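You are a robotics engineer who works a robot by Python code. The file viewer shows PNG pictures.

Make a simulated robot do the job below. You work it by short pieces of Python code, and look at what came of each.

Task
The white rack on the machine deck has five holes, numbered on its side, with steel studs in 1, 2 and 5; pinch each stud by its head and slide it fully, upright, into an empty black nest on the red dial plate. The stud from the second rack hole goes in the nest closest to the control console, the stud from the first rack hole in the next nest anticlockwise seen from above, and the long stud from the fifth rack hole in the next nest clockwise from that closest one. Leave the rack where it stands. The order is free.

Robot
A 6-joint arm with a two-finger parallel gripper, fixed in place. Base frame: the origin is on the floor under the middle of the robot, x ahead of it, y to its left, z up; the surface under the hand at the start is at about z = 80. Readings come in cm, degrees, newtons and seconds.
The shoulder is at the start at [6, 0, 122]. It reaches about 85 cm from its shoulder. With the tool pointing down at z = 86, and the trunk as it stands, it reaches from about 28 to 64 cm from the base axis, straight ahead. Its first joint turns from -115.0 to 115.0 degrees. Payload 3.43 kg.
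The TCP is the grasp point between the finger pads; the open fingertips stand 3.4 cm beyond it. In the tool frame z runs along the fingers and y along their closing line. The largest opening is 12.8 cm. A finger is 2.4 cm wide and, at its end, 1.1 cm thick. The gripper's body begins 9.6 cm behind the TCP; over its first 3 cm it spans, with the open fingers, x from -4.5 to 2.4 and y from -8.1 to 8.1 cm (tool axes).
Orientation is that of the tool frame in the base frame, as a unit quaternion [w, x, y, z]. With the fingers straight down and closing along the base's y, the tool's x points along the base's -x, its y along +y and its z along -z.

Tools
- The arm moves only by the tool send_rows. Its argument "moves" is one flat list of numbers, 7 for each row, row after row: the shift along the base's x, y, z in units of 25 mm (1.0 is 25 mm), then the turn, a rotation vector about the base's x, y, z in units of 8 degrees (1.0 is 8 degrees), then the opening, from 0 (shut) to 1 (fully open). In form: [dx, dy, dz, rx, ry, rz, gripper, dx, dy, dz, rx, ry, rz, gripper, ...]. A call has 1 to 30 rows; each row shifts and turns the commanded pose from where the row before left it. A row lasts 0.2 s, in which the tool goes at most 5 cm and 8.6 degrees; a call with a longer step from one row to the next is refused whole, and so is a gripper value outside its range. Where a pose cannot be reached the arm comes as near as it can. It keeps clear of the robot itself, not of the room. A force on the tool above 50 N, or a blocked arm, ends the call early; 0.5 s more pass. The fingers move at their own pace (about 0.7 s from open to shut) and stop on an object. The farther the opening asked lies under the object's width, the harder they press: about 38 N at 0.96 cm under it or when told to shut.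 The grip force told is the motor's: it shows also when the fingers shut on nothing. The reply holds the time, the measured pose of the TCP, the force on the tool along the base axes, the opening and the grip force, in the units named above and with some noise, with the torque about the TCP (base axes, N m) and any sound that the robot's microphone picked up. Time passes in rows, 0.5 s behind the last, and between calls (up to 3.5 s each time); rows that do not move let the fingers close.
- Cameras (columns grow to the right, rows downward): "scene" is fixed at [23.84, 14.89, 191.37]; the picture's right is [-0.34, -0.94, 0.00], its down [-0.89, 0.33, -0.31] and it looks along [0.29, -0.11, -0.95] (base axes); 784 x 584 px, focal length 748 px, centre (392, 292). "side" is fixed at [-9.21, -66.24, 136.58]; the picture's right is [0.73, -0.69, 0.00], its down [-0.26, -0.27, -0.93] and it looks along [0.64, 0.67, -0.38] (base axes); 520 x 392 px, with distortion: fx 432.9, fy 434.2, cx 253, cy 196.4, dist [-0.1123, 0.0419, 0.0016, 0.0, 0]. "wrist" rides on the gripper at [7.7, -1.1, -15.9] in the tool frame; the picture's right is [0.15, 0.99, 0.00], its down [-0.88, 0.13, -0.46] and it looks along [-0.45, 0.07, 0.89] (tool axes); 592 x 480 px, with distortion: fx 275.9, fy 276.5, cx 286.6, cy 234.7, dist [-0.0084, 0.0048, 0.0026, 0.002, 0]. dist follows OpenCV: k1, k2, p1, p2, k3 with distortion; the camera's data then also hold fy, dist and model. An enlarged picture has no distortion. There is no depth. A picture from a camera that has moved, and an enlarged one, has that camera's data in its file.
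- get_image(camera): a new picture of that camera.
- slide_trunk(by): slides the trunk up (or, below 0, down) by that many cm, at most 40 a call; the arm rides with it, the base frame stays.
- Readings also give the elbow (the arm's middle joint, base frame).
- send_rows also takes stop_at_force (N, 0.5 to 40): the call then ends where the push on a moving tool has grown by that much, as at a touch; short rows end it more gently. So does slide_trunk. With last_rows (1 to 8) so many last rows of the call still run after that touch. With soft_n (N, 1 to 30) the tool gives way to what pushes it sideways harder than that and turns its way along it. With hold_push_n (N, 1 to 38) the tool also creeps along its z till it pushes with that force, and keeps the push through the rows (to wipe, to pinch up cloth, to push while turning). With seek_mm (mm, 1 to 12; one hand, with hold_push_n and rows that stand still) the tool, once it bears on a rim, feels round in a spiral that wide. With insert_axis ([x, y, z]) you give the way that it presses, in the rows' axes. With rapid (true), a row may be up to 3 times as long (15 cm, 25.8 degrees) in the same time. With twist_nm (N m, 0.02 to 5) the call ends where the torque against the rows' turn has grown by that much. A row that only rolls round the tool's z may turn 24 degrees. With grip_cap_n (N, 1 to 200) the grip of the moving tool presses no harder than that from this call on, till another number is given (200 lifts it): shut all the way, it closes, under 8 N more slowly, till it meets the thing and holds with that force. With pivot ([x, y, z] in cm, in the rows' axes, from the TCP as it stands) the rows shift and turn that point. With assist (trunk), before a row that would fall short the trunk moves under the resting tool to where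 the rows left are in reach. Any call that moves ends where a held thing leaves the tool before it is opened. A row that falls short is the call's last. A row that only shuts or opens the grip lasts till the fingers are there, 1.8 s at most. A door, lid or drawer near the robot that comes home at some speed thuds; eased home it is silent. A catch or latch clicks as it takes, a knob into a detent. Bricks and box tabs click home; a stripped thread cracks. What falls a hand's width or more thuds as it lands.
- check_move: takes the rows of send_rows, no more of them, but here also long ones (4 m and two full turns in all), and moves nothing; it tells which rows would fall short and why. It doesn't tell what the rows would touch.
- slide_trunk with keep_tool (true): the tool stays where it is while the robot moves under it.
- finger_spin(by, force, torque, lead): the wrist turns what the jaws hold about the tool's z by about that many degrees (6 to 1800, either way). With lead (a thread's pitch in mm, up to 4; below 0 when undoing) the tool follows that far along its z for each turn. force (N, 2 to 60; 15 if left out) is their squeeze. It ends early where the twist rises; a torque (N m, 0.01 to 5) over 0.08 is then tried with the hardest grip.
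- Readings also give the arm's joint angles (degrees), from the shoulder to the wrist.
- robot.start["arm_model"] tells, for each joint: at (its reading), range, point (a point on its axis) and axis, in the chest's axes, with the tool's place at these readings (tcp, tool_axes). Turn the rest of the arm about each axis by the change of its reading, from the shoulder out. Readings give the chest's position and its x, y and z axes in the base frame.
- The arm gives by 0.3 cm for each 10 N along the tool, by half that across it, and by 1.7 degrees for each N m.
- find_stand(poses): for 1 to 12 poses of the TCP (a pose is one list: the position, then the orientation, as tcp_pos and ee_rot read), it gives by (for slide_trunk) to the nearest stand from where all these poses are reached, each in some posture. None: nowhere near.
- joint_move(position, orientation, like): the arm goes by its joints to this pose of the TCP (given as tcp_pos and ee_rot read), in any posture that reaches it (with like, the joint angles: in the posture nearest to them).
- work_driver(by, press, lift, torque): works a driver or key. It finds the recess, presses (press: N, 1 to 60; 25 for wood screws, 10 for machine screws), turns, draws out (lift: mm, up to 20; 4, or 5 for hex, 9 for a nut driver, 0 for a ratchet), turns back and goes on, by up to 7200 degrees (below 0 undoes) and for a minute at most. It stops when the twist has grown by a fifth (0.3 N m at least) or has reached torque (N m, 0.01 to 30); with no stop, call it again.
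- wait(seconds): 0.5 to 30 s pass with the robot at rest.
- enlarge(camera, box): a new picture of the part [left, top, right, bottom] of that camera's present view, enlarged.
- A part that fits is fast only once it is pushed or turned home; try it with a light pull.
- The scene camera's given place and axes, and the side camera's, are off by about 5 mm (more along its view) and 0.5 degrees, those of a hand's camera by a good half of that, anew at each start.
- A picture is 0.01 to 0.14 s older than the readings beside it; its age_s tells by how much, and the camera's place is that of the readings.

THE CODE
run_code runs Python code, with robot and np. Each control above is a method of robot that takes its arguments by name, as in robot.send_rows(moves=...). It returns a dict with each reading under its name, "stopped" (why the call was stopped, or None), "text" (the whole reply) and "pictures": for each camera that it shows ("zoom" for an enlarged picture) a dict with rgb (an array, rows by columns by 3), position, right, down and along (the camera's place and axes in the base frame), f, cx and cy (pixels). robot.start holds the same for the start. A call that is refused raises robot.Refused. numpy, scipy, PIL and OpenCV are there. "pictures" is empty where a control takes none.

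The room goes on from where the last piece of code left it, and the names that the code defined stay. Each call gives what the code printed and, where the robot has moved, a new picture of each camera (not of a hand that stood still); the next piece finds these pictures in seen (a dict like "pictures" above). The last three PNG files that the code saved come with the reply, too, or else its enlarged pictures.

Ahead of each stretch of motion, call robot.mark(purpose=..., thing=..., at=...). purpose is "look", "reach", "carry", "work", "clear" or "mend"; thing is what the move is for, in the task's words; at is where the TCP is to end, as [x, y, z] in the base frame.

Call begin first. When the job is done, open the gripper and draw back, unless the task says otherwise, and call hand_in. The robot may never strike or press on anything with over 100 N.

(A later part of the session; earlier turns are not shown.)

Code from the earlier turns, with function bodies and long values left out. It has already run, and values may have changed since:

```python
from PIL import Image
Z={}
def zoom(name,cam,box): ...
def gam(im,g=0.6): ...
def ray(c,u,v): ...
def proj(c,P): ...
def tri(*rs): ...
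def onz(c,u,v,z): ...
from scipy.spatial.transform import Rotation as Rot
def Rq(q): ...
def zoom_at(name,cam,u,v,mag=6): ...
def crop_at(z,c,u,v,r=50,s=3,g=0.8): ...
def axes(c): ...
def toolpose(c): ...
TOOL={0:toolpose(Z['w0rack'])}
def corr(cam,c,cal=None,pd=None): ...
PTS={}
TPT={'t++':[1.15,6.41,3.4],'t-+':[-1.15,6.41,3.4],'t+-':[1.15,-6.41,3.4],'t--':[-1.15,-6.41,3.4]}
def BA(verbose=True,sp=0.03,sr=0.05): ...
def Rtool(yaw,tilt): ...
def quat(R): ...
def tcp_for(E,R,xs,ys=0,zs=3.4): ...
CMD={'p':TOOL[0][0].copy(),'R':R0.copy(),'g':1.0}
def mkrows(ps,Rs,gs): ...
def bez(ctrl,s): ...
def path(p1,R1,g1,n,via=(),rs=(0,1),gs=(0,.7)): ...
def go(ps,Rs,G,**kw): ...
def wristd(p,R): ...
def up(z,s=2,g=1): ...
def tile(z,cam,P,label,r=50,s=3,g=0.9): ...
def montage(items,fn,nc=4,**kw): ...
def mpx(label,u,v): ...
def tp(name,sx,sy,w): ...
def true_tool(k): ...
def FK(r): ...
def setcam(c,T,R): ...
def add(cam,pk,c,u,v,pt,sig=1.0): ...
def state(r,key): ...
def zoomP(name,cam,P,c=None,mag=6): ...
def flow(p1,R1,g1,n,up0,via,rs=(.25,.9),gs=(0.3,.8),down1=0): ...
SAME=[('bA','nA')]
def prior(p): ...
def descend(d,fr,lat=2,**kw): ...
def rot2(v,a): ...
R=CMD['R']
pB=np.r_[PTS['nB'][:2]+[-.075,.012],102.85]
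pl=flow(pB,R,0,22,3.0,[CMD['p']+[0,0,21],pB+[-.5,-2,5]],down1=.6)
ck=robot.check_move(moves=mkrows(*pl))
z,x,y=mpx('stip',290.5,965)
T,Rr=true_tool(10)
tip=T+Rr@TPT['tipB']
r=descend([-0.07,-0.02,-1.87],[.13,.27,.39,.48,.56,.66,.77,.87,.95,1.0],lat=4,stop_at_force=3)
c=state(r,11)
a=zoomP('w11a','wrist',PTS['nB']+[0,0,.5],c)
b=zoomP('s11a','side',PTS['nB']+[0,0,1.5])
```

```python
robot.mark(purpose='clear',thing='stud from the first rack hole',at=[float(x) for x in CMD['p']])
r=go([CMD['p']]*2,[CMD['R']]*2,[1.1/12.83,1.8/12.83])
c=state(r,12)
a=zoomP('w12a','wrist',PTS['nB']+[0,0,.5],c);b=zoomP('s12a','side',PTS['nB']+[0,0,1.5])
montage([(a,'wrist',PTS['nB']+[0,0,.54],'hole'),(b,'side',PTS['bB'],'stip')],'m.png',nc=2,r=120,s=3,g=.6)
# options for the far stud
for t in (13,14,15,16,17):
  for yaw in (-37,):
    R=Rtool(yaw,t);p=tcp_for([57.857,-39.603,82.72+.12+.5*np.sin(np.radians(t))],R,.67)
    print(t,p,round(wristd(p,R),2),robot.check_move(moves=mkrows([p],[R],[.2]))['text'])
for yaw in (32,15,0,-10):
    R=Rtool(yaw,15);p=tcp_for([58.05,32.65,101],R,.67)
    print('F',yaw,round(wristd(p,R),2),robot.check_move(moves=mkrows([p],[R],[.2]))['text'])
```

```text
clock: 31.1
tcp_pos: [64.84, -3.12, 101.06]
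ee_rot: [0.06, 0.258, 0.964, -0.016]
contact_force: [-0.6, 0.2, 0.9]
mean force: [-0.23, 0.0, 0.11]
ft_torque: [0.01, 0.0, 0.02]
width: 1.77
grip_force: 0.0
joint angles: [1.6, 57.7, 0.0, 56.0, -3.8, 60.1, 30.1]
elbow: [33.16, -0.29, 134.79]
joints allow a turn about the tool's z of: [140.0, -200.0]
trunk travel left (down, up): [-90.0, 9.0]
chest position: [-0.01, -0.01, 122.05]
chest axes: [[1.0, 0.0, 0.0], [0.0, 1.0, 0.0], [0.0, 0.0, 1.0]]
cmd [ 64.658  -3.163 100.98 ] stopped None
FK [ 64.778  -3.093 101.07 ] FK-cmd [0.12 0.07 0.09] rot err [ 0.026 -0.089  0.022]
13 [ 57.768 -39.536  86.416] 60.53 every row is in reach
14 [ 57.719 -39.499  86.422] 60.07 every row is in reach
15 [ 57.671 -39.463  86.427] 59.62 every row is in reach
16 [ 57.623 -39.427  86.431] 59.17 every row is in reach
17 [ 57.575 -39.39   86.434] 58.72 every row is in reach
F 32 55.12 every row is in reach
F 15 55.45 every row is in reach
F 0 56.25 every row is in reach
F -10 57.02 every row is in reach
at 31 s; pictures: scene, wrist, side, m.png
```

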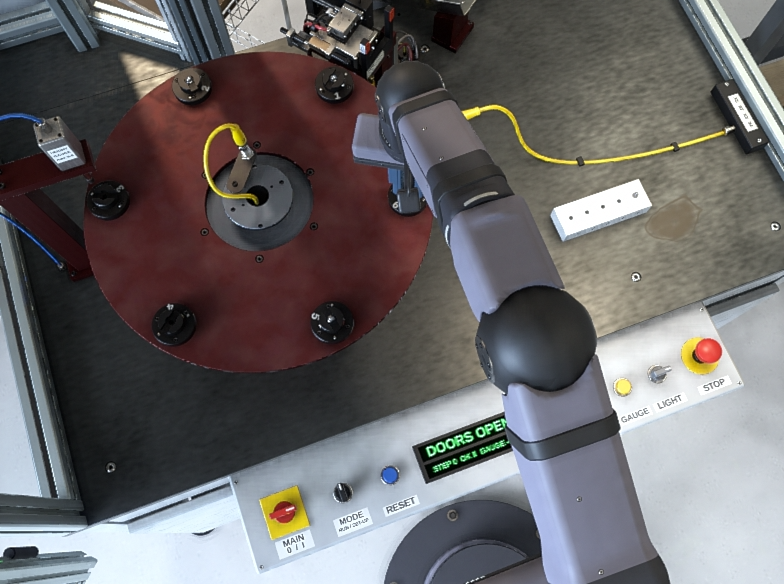

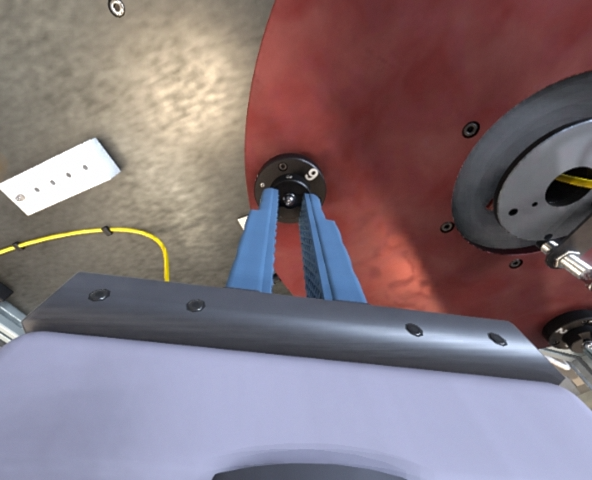

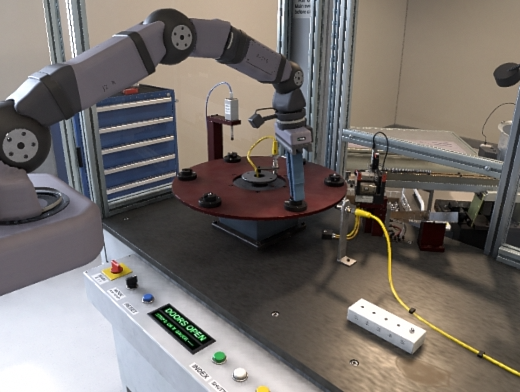

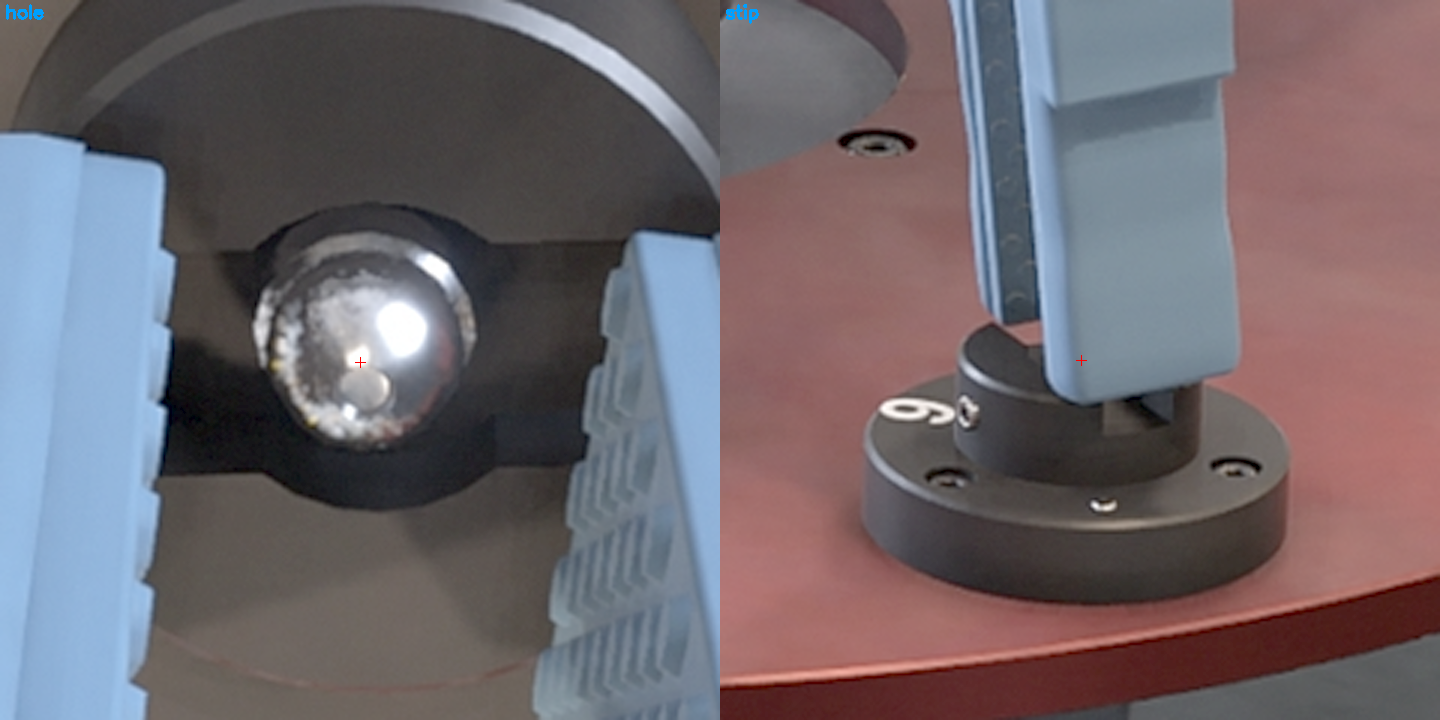

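```python
R=Rtool(-37,16)
g5=tcp_for([57.857,-39.603,83],R,.70);g5[2]=86.45;g5-=np.array([.12,-.02,.06]);print(g5)
p1=g5+[0,0,.2]
pl=flow(p1,R,1.8/12.83,22,1.2,[CMD['p']+[-.5,-2,6],p1+[0,0,20]],rs=(.15,.7),down1=2.5)
print(np.array(pl[0]),np.linalg.norm(np.diff(np.array(pl[0]),axis=0),axis=1).max(),[round(wristd(p,R_),1) for p,R_ in zip(pl[0],pl[1])])
ck=robot.check_move(moves=mkrows(*pl));print(ck['text'])
assert 'every row' in ck['text']
robot.mark(purpose='reach',thing='long stud in the fifth rack hole',at=[float(x) for x in g5])
r=go(*pl)
c=state(r,13)
a=zoomP('w13a','wrist',PTS['ball5'],c);b=zoomP('s13a','side',PTS['nB']);d_=zoomP('s13b','side',PTS['ball5'])
montage([(a,'wrist',PTS['ball5'],'ball5'),(zoomP('w13h','wrist',PTS['h3'],c),'wrist',PTS['h3'],'h3'),(b,'side',PTS['nB']+[0,0,.54],'sB'),(d_,'side',PTS['ball5'],'s5')],'m.png',nc=2,r=120,s=2.5,g=.8)
```

```text
[ 57.526 -39.424  86.39 ]
[[ 64.658  -3.163 101.023]
 [ 64.658  -3.163 101.299]
 [ 64.658  -3.163 101.979]
 [ 64.52   -3.784 102.93 ]
 [ 64.203  -5.32  103.722]
 [ 63.757  -7.539 104.311]
 [ 63.2   -10.343 104.683]
 [ 62.551 -13.636 104.808]
 [ 61.831 -17.302 104.646]
 [ 61.069 -21.201 104.15 ]
 [ 60.294 -25.172 103.273]
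 [ 59.544 -29.028 101.968]
 [ 58.859 -32.551 100.199]
 [ 58.288 -35.494  97.974]
 [ 57.875 -37.622  95.419]
 [ 57.638 -38.847  92.827]
 [ 57.542 -39.342  90.545]
 [ 57.526 -39.424  88.784]
 [ 57.526 -39.424  87.589]
 [ 57.526 -39.424  86.909]
 [ 57.526 -39.424  86.633]
 [ 57.526 -39.424  86.59 ]] 4.139721689770962 [np.float64(56.2), np.float64(56.2), np.float64(56.2), np.float64(56.2), np.float64(55.9), np.float64(55.5), np.float64(55.0), np.float64(54.6), np.float64(54.3), np.float64(54.3), np.float64(54.5), np.float64(54.9), np.float64(55.6), np.float64(56.4), np.float64(57.2), np.float64(57.9), np.float64(58.4), np.float64(58.7), np.float64(58.9), np.float64(59.0), np.float64(59.0), np.float64(59.1)]
every row is in reach
clock: 35.7
tcp_pos: [57.52, -39.42, 86.56]
ee_rot: [0.13, 0.312, 0.94, -0.046]
contact_force: [0.2, -0.1, -0.9]
ft_torque: [-0.02, 0.03, 0.02]
width: 1.77
grip_force: 0.1
joint angles: [37.4, 82.7, 0.0, 36.3, 0.0, 45.3, -0.6]
elbow: [29.8, -18.25, 122.22]
joints allow a turn about the tool's z of: [170.0, -170.0]
trunk travel left (down, up): [-90.0, 9.0]
chest position: [-0.01, -0.01, 122.05]
chest axes: [[1.0, 0.0, 0.0], [0.0, 1.0, 0.0], [0.0, 0.0, 1.0]]
cmd [ 57.526 -39.424  86.59 ] stopped None
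FK [ 57.539 -39.419  86.552] FK-cmd [ 0.013  0.005 -0.038] rot err [0.051 0.339 0.178]
at 36 s; pictures: scene, wrist, side, m.png
```

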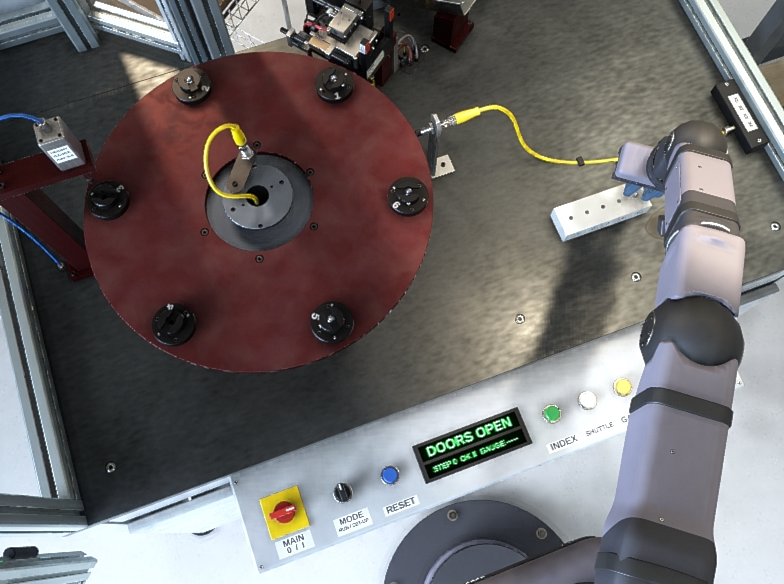

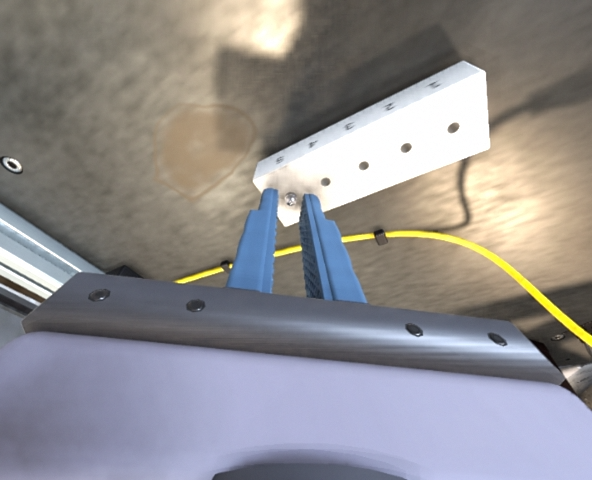

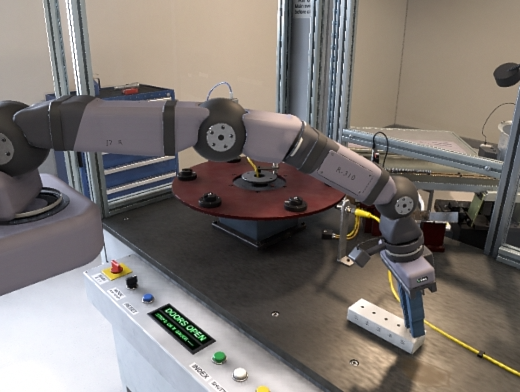

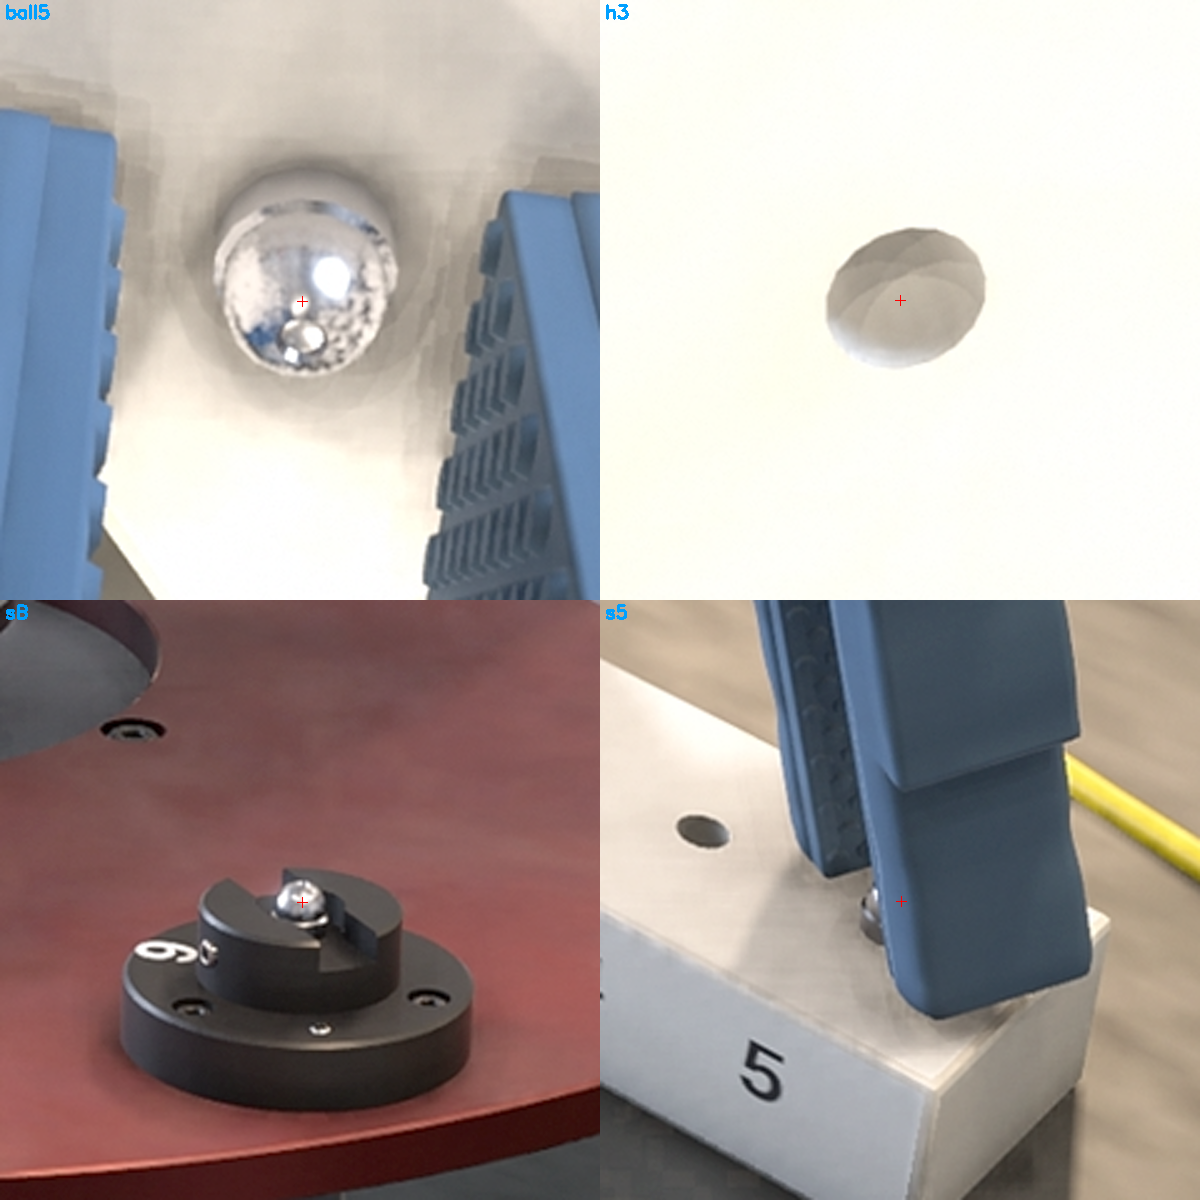

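```python
z,x,y=mpx('ball5',304,293);add('wrist',13,z,x,y,'ball5',2)
z,x,y=mpx('h3',906,297);add('wrist',13,z,x,y,'h3',1)
BA(False,sp=0.06,sr=0.08)
T,Rr=true_tool(13);bt=Rr.T@(PTS['ball5']-T);print(T,'ball in tool',bt,'corner',T+Rr@[1.17,0,3.4],PTS['h4'])
corner=(T+Rr@[1.17,0,3.4])[2]
dz=np.clip(82.86-corner,-.2,0)
out=np.array([np.cos(np.radians(-37)),np.sin(np.radians(-37)),0])
dx=np.clip(.58-bt[0],-.15,.15)
d=np.array([0,0,dz])+CMD['R'][:,1]*np.clip(bt[1],-.15,.15)+out*dx;print(d)
p1=CMD['p']+d;R=CMD['R'];g=CMD['g']
r=go([p1]*6,[R]*6,[g,0,0,0,0,0],grip_cap_n=20)
c=state(r,14)
a=zoomP('w14a','wrist',PTS['ball5'],c);d_=zoomP('s14b','side',PTS['ball5'])
montage([(a,'wrist',PTS['ball5'],'ball5'),(d_,'side',PTS['ball5'],'s5')],'m.png',nc=2,r=120,s=3,g=.9)
```

```text
[ 57.544 -39.437  86.557] ball in tool [0.551 0.06  3.271] corner [ 57.373 -39.322  82.967] [ 57.88  -36.819  82.732]
[ 0.06   0.03  -0.107]
clock: 37.4
tcp_pos: [57.63, -39.4, 86.53]
ee_rot: [0.132, 0.313, 0.939, -0.045]
contact_force: [0.0, 0.4, -0.6]
mean force: [-0.1, 0.39, 0.17]
ft_torque: [0.01, 0.0, 0.0]
width: 0.79
grip_force: 23.0
joint angles: [37.4, 82.4, 0.0, 37.1, 0.1, 44.3, -0.7]
elbow: [29.77, -18.23, 122.46]
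joints allow a turn about the tool's z of: [170.0, -170.0]
trunk travel left (down, up): [-90.0, 9.0]
chest position: [-0.01, -0.01, 122.05]
chest axes: [[1.0, 0.0, 0.0], [0.0, 1.0, 0.0], [0.0, 0.0, 1.0]]
cmd [ 57.586 -39.394  86.483] stopped None
FK [ 57.642 -39.459  86.524] FK-cmd [ 0.056 -0.066  0.041] rot err [-0.206 -0.094  0.224]
at 37 s; pictures: scene, wrist, side, m.png
```

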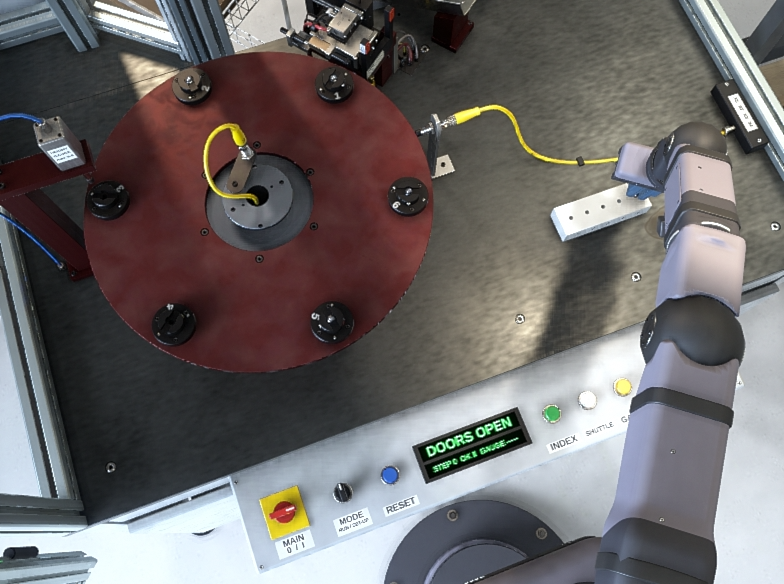

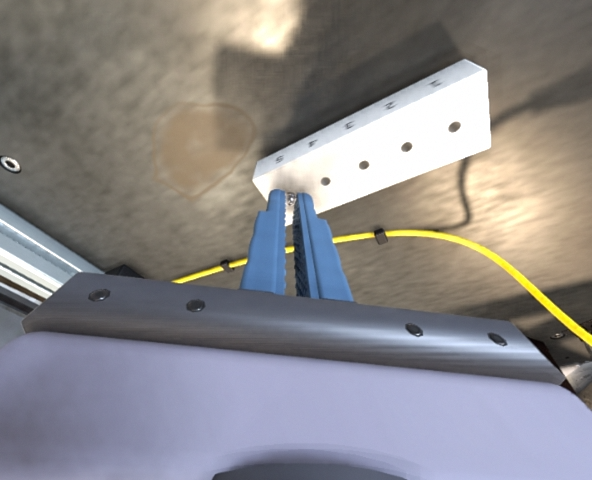

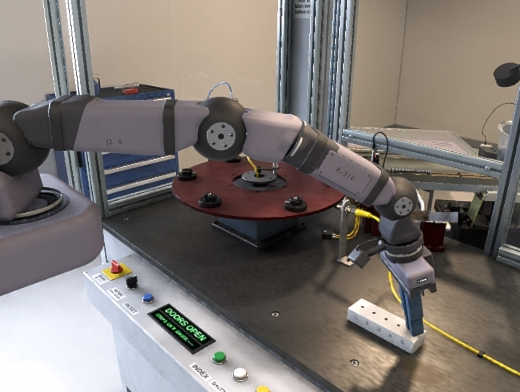

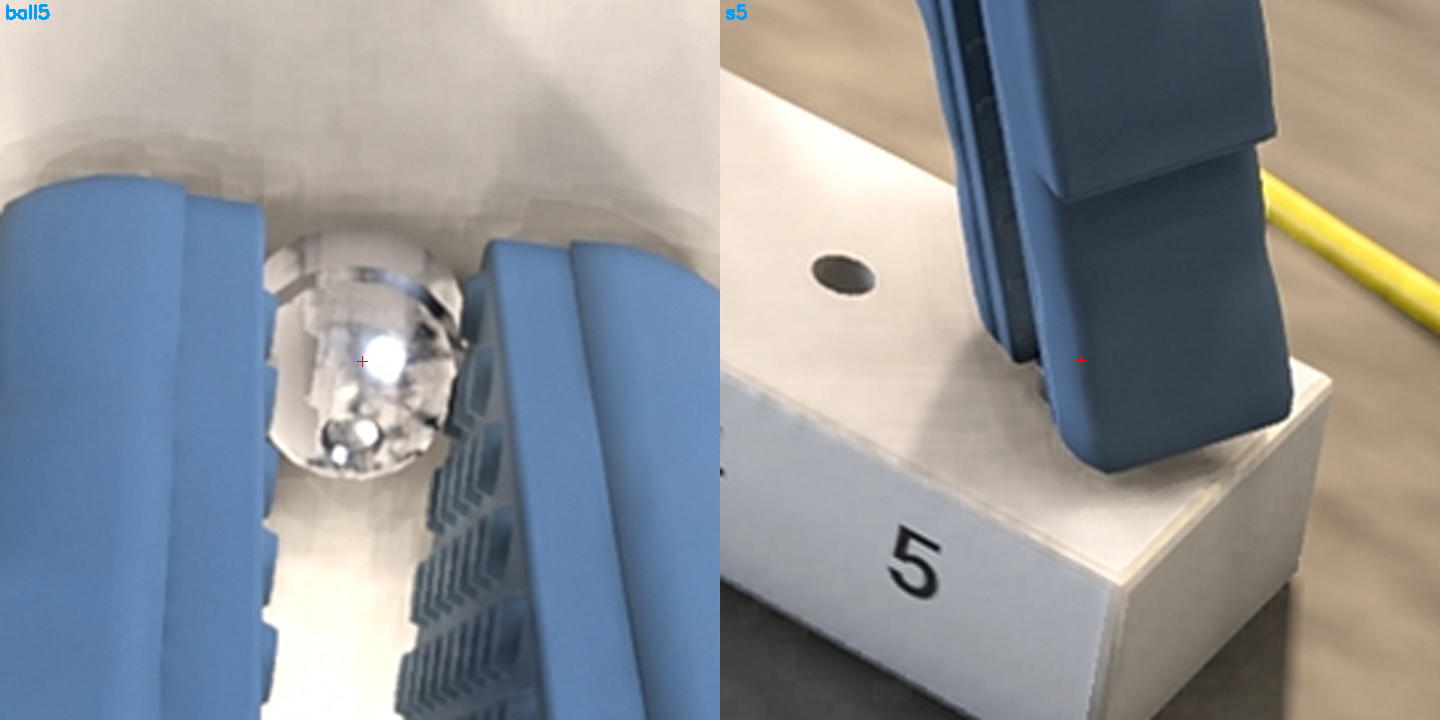

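```python
T14,R14=TOOL[14];bt=R14.T@(PTS['ball5']-T14);bt[1]=0;print('ball tool',bt,PTS['nF'])
R=Rtool(0,16)
pF=np.r_[(PTS['nF']-R@bt)[:2]-[.1,0],104.3];print(pF)
p0=CMD['p'].copy();a=p0+[0,0,3.6];b=pF+[0,0,.4]
pts=np.array([p0+(a-p0)*s for s in np.linspace(0,1,20)[:-1]]+[bez([a,p0+[0,0,27],pF+[-1,-8,5],b],s) for s in np.linspace(0,1,400)]+[pF])
Ls=np.r_[0,np.cumsum(np.linalg.norm(np.diff(pts,axis=0),axis=1))]
st=np.array([.06,.22,.5,.9,1.4,2.0,2.7,3.3,3.8]+[4.2]*13+[3.9,3.4,2.7,2.0,1.3,.7,.3,.08]);e=np.cumsum(st)/st.sum()
sm=lambda x:(lambda y:y*y*(3-2*y))(min(max(x,0),1))
rv=Rot.from_matrix(R@CMD['R'].T).as_rotvec()
ps=[np.array([np.interp(x*Ls[-1],Ls,pts[:,k]) for k in range(3)]) for x in e]
Rs=[Rot.from_rotvec(rv*sm((x-.1)/.85)).as_matrix()@CMD['R'] for x in e]
pl=(ps,Rs,[0]*len(ps))
print(len(ps),np.array(ps),np.linalg.norm(np.diff(np.array(ps),axis=0),axis=1).max(),max(wristd(p,R_) for p,R_ in zip(ps,Rs)))
ck=robot.check_move(moves=mkrows(*pl));print(ck['text'])
assert 'every row' in ck['text']
robot.mark(purpose='carry',thing='long stud from the fifth rack hole to the next nest clockwise',at=[float(x) for x in pF-[0,0,3.2]])
r=go(*pl)
c=state(r,15)
a=zoomP('w15a','wrist',PTS['nF']+[0,0,1.5],c);b=zoomP('s15a','side',PTS['nF']+[0,0,1.5])
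Image.fromarray(up(a,2,.7)).save('a.png');Image.fromarray(up(b,3,.7)).save('b.png')
```

```text
ball tool [0.657 0.    3.208] [58.103 32.65  96.888]
[ 57.751  32.65  104.3  ]
30 [[ 57.586 -39.394  86.543]
 [ 57.586 -39.394  86.764]
 [ 57.586 -39.394  87.267]
 [ 57.586 -39.394  88.171]
 [ 57.586 -39.394  89.579]
 [ 57.584 -39.302  91.585]
 [ 57.576 -38.65   94.213]
 [ 57.557 -37.037  97.099]
 [ 57.526 -34.363  99.813]
 [ 57.487 -30.828 102.109]
 [ 57.448 -26.981 103.842]
 [ 57.41  -22.972 105.161]
 [ 57.375 -18.873 106.169]
 [ 57.344 -14.722 106.932]
 [ 57.316 -10.538 107.497]
 [ 57.293  -6.335 107.894]
 [ 57.275  -2.121 108.146]
 [ 57.263   2.099 108.267]
 [ 57.259   6.32  108.267]
 [ 57.264  10.54  108.15 ]
 [ 57.28   14.756 107.915]
 [ 57.312  18.962 107.555]
 [ 57.361  22.854 107.089]
 [ 57.429  26.228 106.551]
 [ 57.51   28.883 105.994]
 [ 57.6    30.818 105.458]
 [ 57.687  32.039 105.004]
 [ 57.751  32.65  104.682]
 [ 57.751  32.65  104.38 ]
 [ 57.751  32.65  104.3  ]] 4.2217381920093615 59.09469738384385
every row is in reach
clock: 43.7
tcp_pos: [57.89, 32.69, 104.26]
ee_rot: [0.139, 0.001, 0.99, 0.001]
contact_force: [-0.3, -0.5, -1.1]
ft_torque: [-0.02, 0.0, -0.01]
width: 0.79
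grip_force: 24.1
joint angles: [-36.0, 54.3, 0.0, 57.7, -11.3, 55.5, 41.6]
elbow: [27.15, 15.39, 136.62]
joints allow a turn about the tool's z of: [130.0, -210.0]
trunk travel left (down, up): [-90.0, 9.0]
chest position: [-0.01, -0.01, 122.05]
chest axes: [[1.0, 0.0, 0.0], [0.0, 1.0, 0.0], [0.0, 0.0, 1.0]]
cmd [ 57.751  32.65  104.3  ] stopped None
FK [ 57.84   32.65  104.293] FK-cmd [ 0.089  0.    -0.007] rot err [ 0.062  0.048 -0.195]
at 44 s; pictures: scene, wrist, side, a.png, b.png
```

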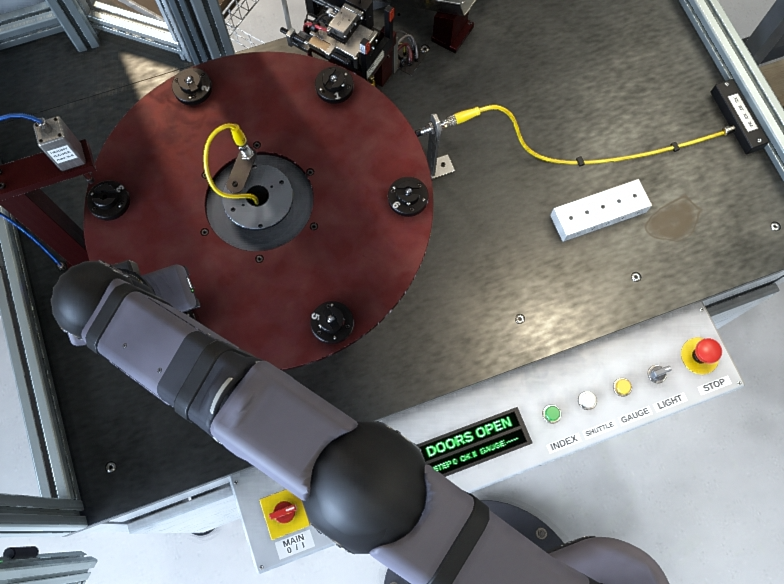

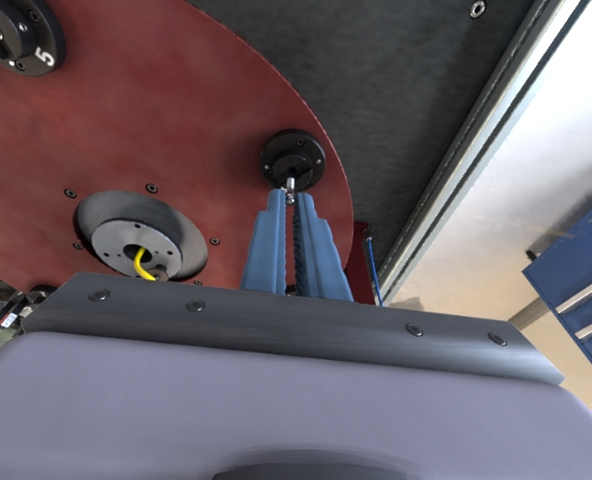

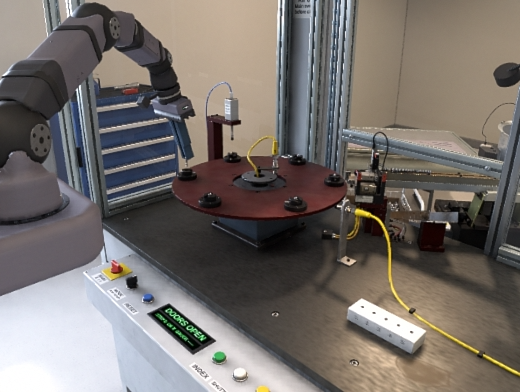

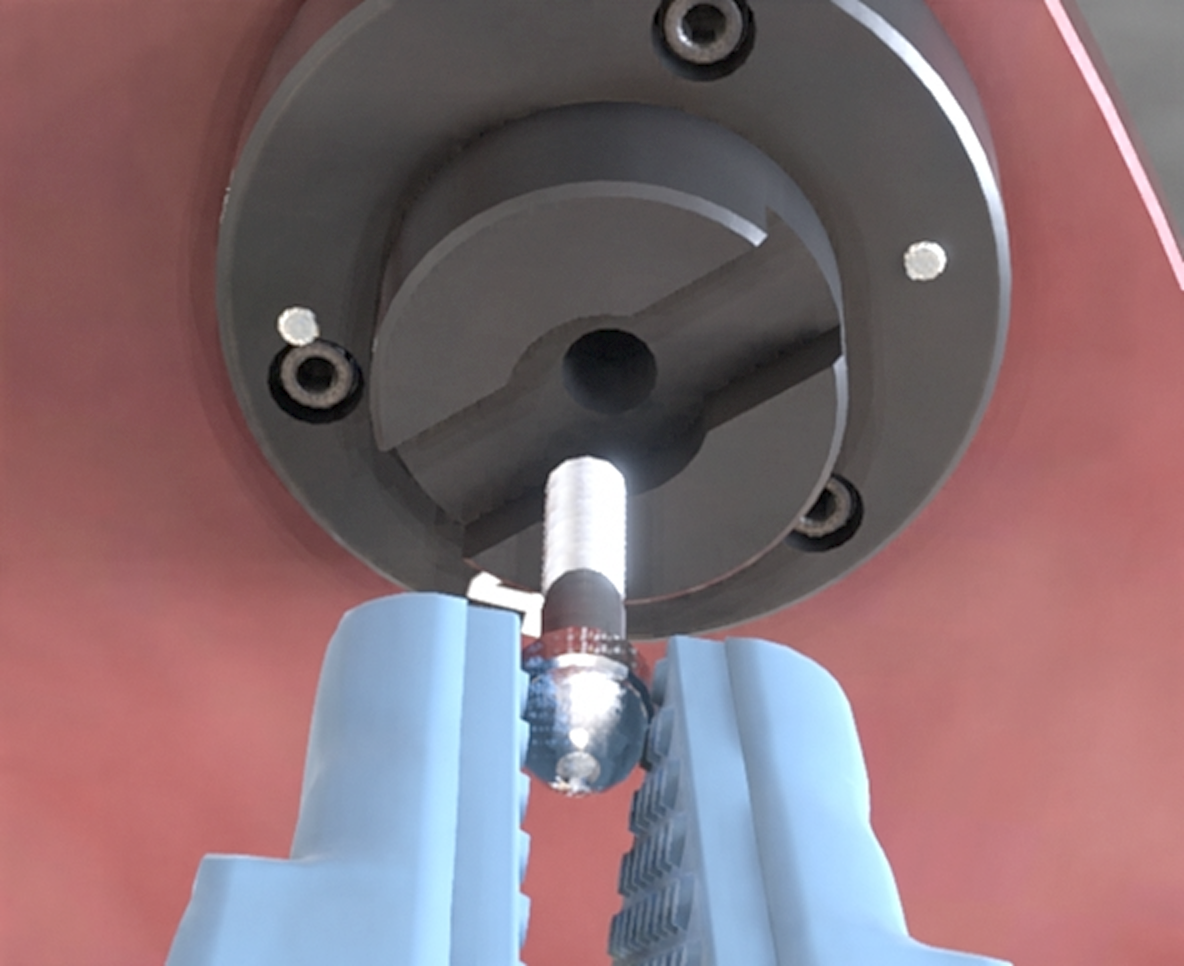

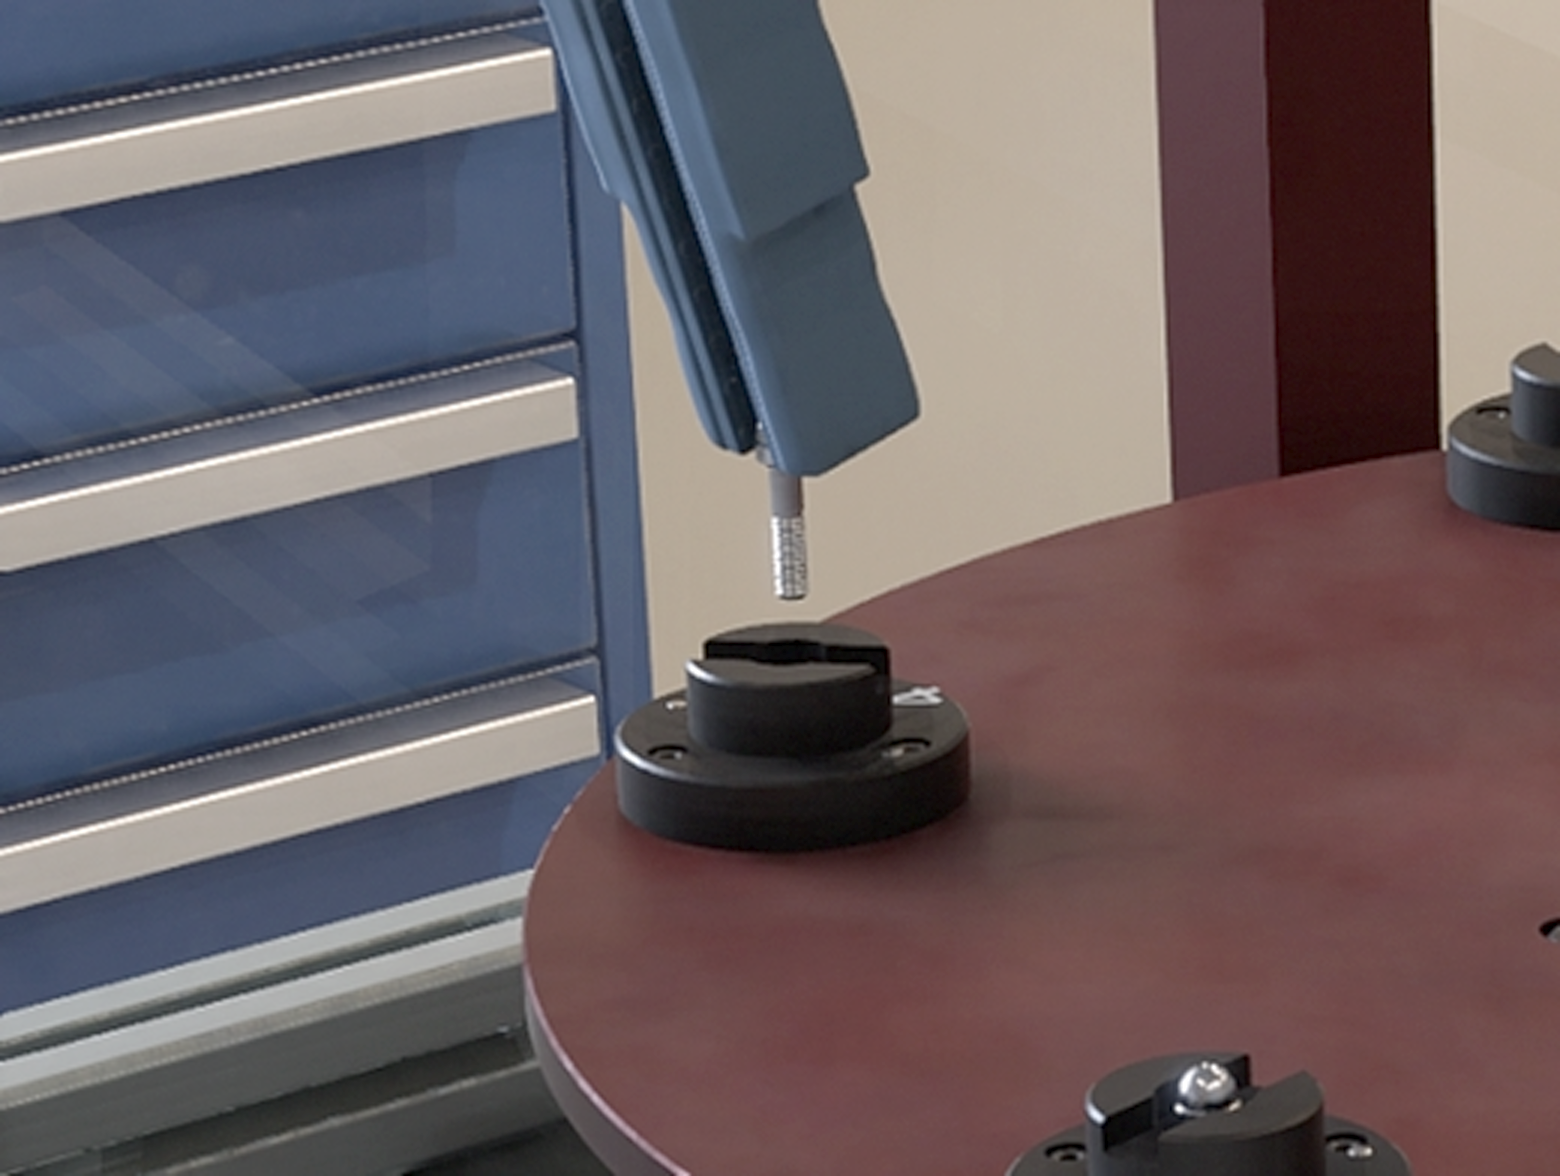

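```python
T,Rr=TOOL[15];TPT['tipF']=bt+Rr.T@np.array([0,0,-2.75]);PTS['bF']=PTS['nF']+[0,0,.46]
a=Z['w15a'];b=Z['s15a']
montage([(a,'wrist',PTS['nF']+[0,0,.6],'hole'),(a,'wrist',T+Rr@bt-[0,0,.5],'head'),(b,'side',T+Rr@TPT['tipF'],'stip'),(a,'wrist',PTS['pF'],'pF')],'m.png',nc=2,r=60,s=5,g=.8)
```

```text
at 44 s; pictures: m.png
```

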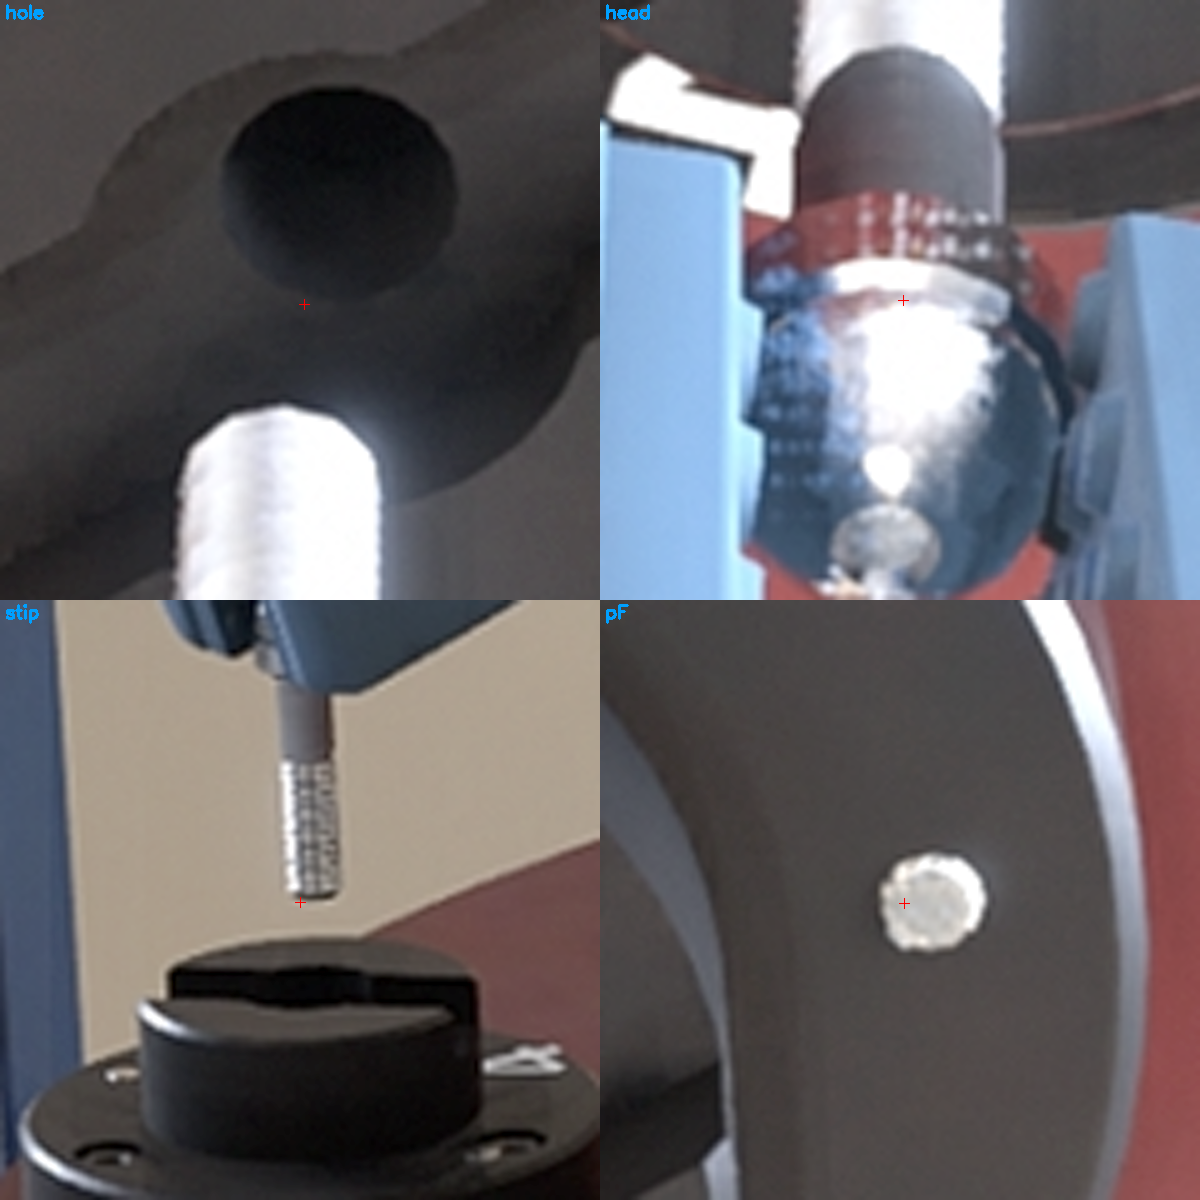

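```python
z,x,y=mpx('hole',339,194);add('wrist',15,z,x,y,'nF',.7)
z,x,y=mpx('hole',279,487);add('wrist',15,z,x,y,'tipF',1)
z,x,y=mpx('head',900,130);add('wrist',15,z,x,y,'thrF',1)
z,x,y=mpx('pF',934,902);add('wrist',15,z,x,y,'pF',.7)
z,x,y=mpx('stip',313,889);add('side',15,z,x,y,'tipF',.5)
z,x,y=mpx('stip',306,751);add('side',15,z,x,y,'thrF',.5)
z,x,y=mpx('stip',306.5,990);add('side',None,z,x,y,'bF',.5)
TPT['thrF']=bt+Rr.T@np.array([0,0,-1.3])
SAME.append(('bF','nF'))
BA(False,sp=0.06,sr=0.08)
T,Rr=true_tool(15);tip=T+Rr@TPT['tipF'];thr=T+Rr@TPT['thrF'];ball=T+Rr@bt
print(T,TPT['tipF'],'tip',tip,'thr',thr,'ball',ball,'hole',PTS['nF'],'diff',PTS['nF']-tip,'boss',PTS['bF'])
for v in (thr-tip,ball-tip): print(np.degrees(v[:2]/v[2]))
cs=corr('side',b);print(proj(cs,tip+[0,0,2])-proj(cs,tip))
```

```text
[ 57.846  32.601 104.312] [ 1.34  -0.049  5.77 ] tip [58.142 32.558 98.395] thr [58.127 32.576 99.769] ball [ 58.095  32.604 101.046] hole [58.103 32.685 96.89 ] diff [-0.039  0.127 -1.506] boss [58.103 32.685 97.346]
[-0.602  0.773]
[-1.01   0.998]
[ -2.263 -39.646]
at 44 s; pictures: none, as the robot has not moved
```

```python
rv=np.radians([.8,.65,0]);arm=Rr@TPT['tipF']
p0,Rc=CMD['p'].copy(),CMD['R'].copy();ps=[];Rs=[]
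for f in [.2,.45,.7,.88,1.0]:
    l=min(1,1.6*f);Q=Rot.from_rotvec(rv*l).as_matrix()
    ps.append(p0+np.array([-.039*l,.127*l,-1.15*f])+arm-Q@arm);Rs.append(Q@Rc)
r=go(ps,Rs,[0]*5,stop_at_force=3)
c=state(r,16)
T,Rr=TOOL[16]
a=zoomP('w16a','wrist',PTS['nF']+[0,0,.5],c);b=zoomP('s16a','side',PTS['nF']+[0,0,1.5])
montage([(a,'wrist',PTS['nF']+[0,0,.3],'hole'),(a,'wrist',T+Rr@TPT['thrF'],'head'),(b,'side',T+Rr@TPT['tipF'],'stip'),(a,'wrist',PTS['pF'],'pF')],'m.png',nc=2,r=60,s=5,g=.7)
```

```text
clock: 45.0
tcp_pos: [57.93, 32.78, 103.01]
ee_rot: [0.134, 0.003, 0.991, 0.007]
contact_force: [0.7, 0.7, -0.2]
ft_torque: [-0.01, 0.0, -0.01]
width: 0.79
grip_force: 23.0
joint angles: [-35.5, 55.3, 0.0, 57.8, -10.2, 54.3, 40.9]
elbow: [27.58, 15.22, 136.12]
joints allow a turn about the tool's z of: [130.0, -210.0]
trunk travel left (down, up): [-90.0, 9.0]
chest position: [-0.01, -0.01, 122.05]
chest axes: [[1.0, 0.0, 0.0], [0.0, 1.0, 0.0], [0.0, 0.0, 1.0]]
cmd [ 57.779  32.695 103.153] stopped None
FK [ 57.952  32.62  103.205] FK-cmd [ 0.173 -0.075  0.052] rot err [ 0.011 -0.024 -0.237]
at 45 s; pictures: scene, wrist, side, m.png
```

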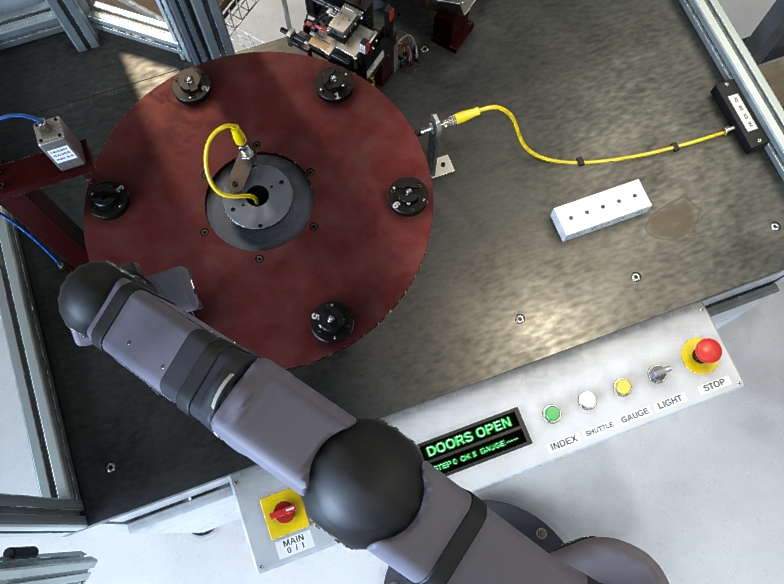

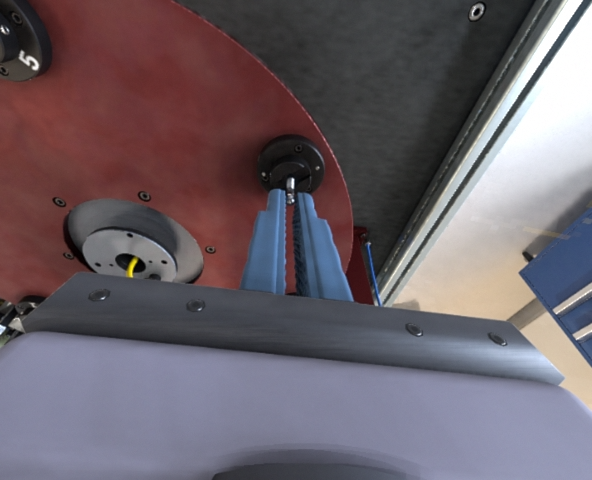

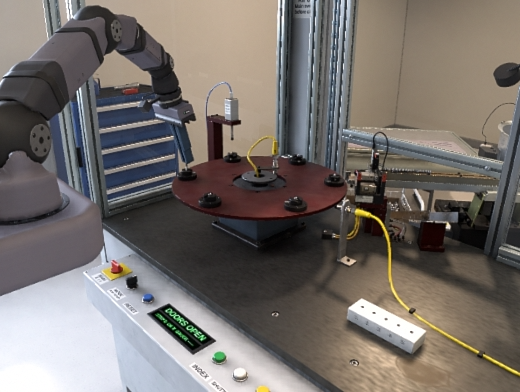

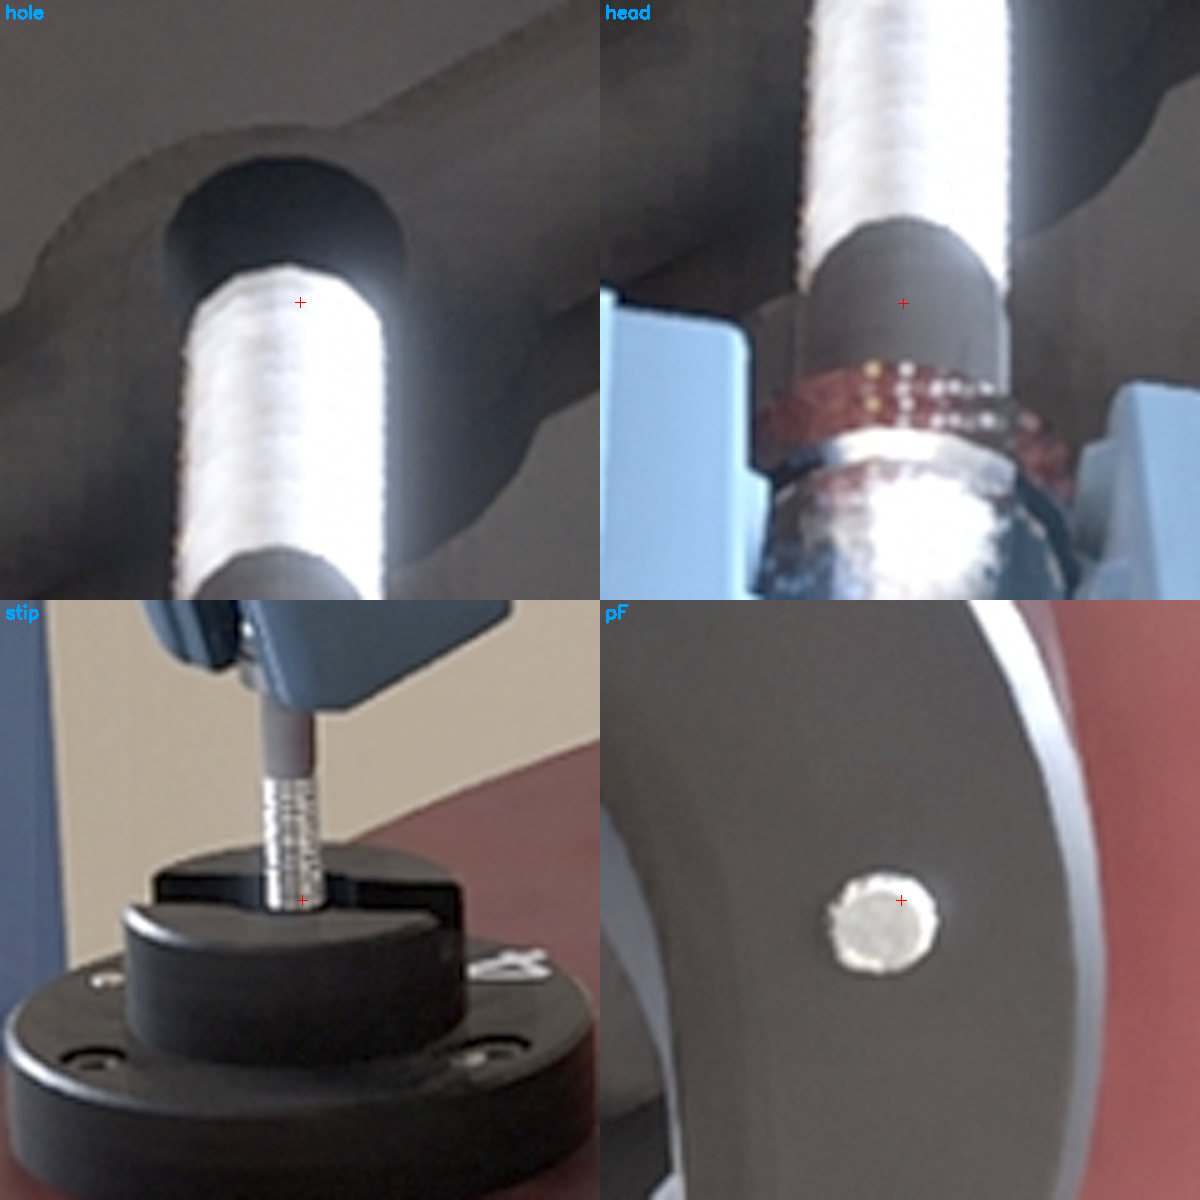

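```python
z,x,y=mpx('hole',285,260);add('wrist',16,z,x,y,'nF',.7)
z,x,y=mpx('pF',884,922);add('wrist',16,z,x,y,'pF',.7)
z,x,y=mpx('stip',296,904);add('side',16,z,x,y,'tipF',.5)
z,x,y=mpx('stip',290,769);add('side',16,z,x,y,'thrF',.5)
BA(False,sp=0.06,sr=0.08)
T,Rr=true_tool(16);tip=T+Rr@TPT['tipF'];df=PTS['nF']-tip
corner=(T+Rr@[1.17,0,3.4])[2]
print(T,'tip',tip,'diff',df,'corner over boss',corner-PTS['bF'][2])
assert np.linalg.norm(df[:2])<0.08
dz=-(corner-PTS['bF'][2]-0.10)
r=descend([df[0],df[1],dz],[.08,.16,.24,.34,.46,.58,.69,.79,.87,.94,1.0],lat=10,stop_at_force=3)
c=state(r,17)
a=zoomP('w17a','wrist',PTS['nF']+[0,0,.5],c);b=zoomP('s17a','side',PTS['nF']+[0,0,1.5])
montage([(a,'wrist',PTS['nF']+[0,0,.7],'hole'),(b,'side',PTS['bF'],'stip')],'m.png',nc=2,r=120,s=3,g=.6)
```

```text
[ 57.921  32.645 103.182] tip [58.165 32.682 97.251] diff [-0.045 -0.009 -0.359] corner over boss 2.2413792934144823
clock: 47.4
tcp_pos: [57.81, 32.7, 100.93]
ee_rot: [0.134, 0.003, 0.991, 0.007]
contact_force: [0.3, 0.7, 0.3]
ft_torque: [0.0, -0.03, -0.02]
width: 0.79
grip_force: 23.5
joint angles: [-35.6, 56.9, 0.0, 58.8, -10.6, 51.6, 41.5]
elbow: [27.91, 15.51, 135.21]
joints allow a turn about the tool's z of: [130.0, -210.0]
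trunk travel left (down, up): [-90.0, 9.0]
chest position: [-0.01, -0.01, 122.05]
chest axes: [[1.0, 0.0, 0.0], [0.0, 1.0, 0.0], [0.0, 0.0, 1.0]]
cmd [ 57.734  32.686 101.012] stopped None
FK [ 57.916  32.715 101.16 ] FK-cmd [0.182 0.029 0.149] rot err [ 0.071 -0.156 -0.106]
at 47 s; pictures: scene, wrist, side, m.png
```

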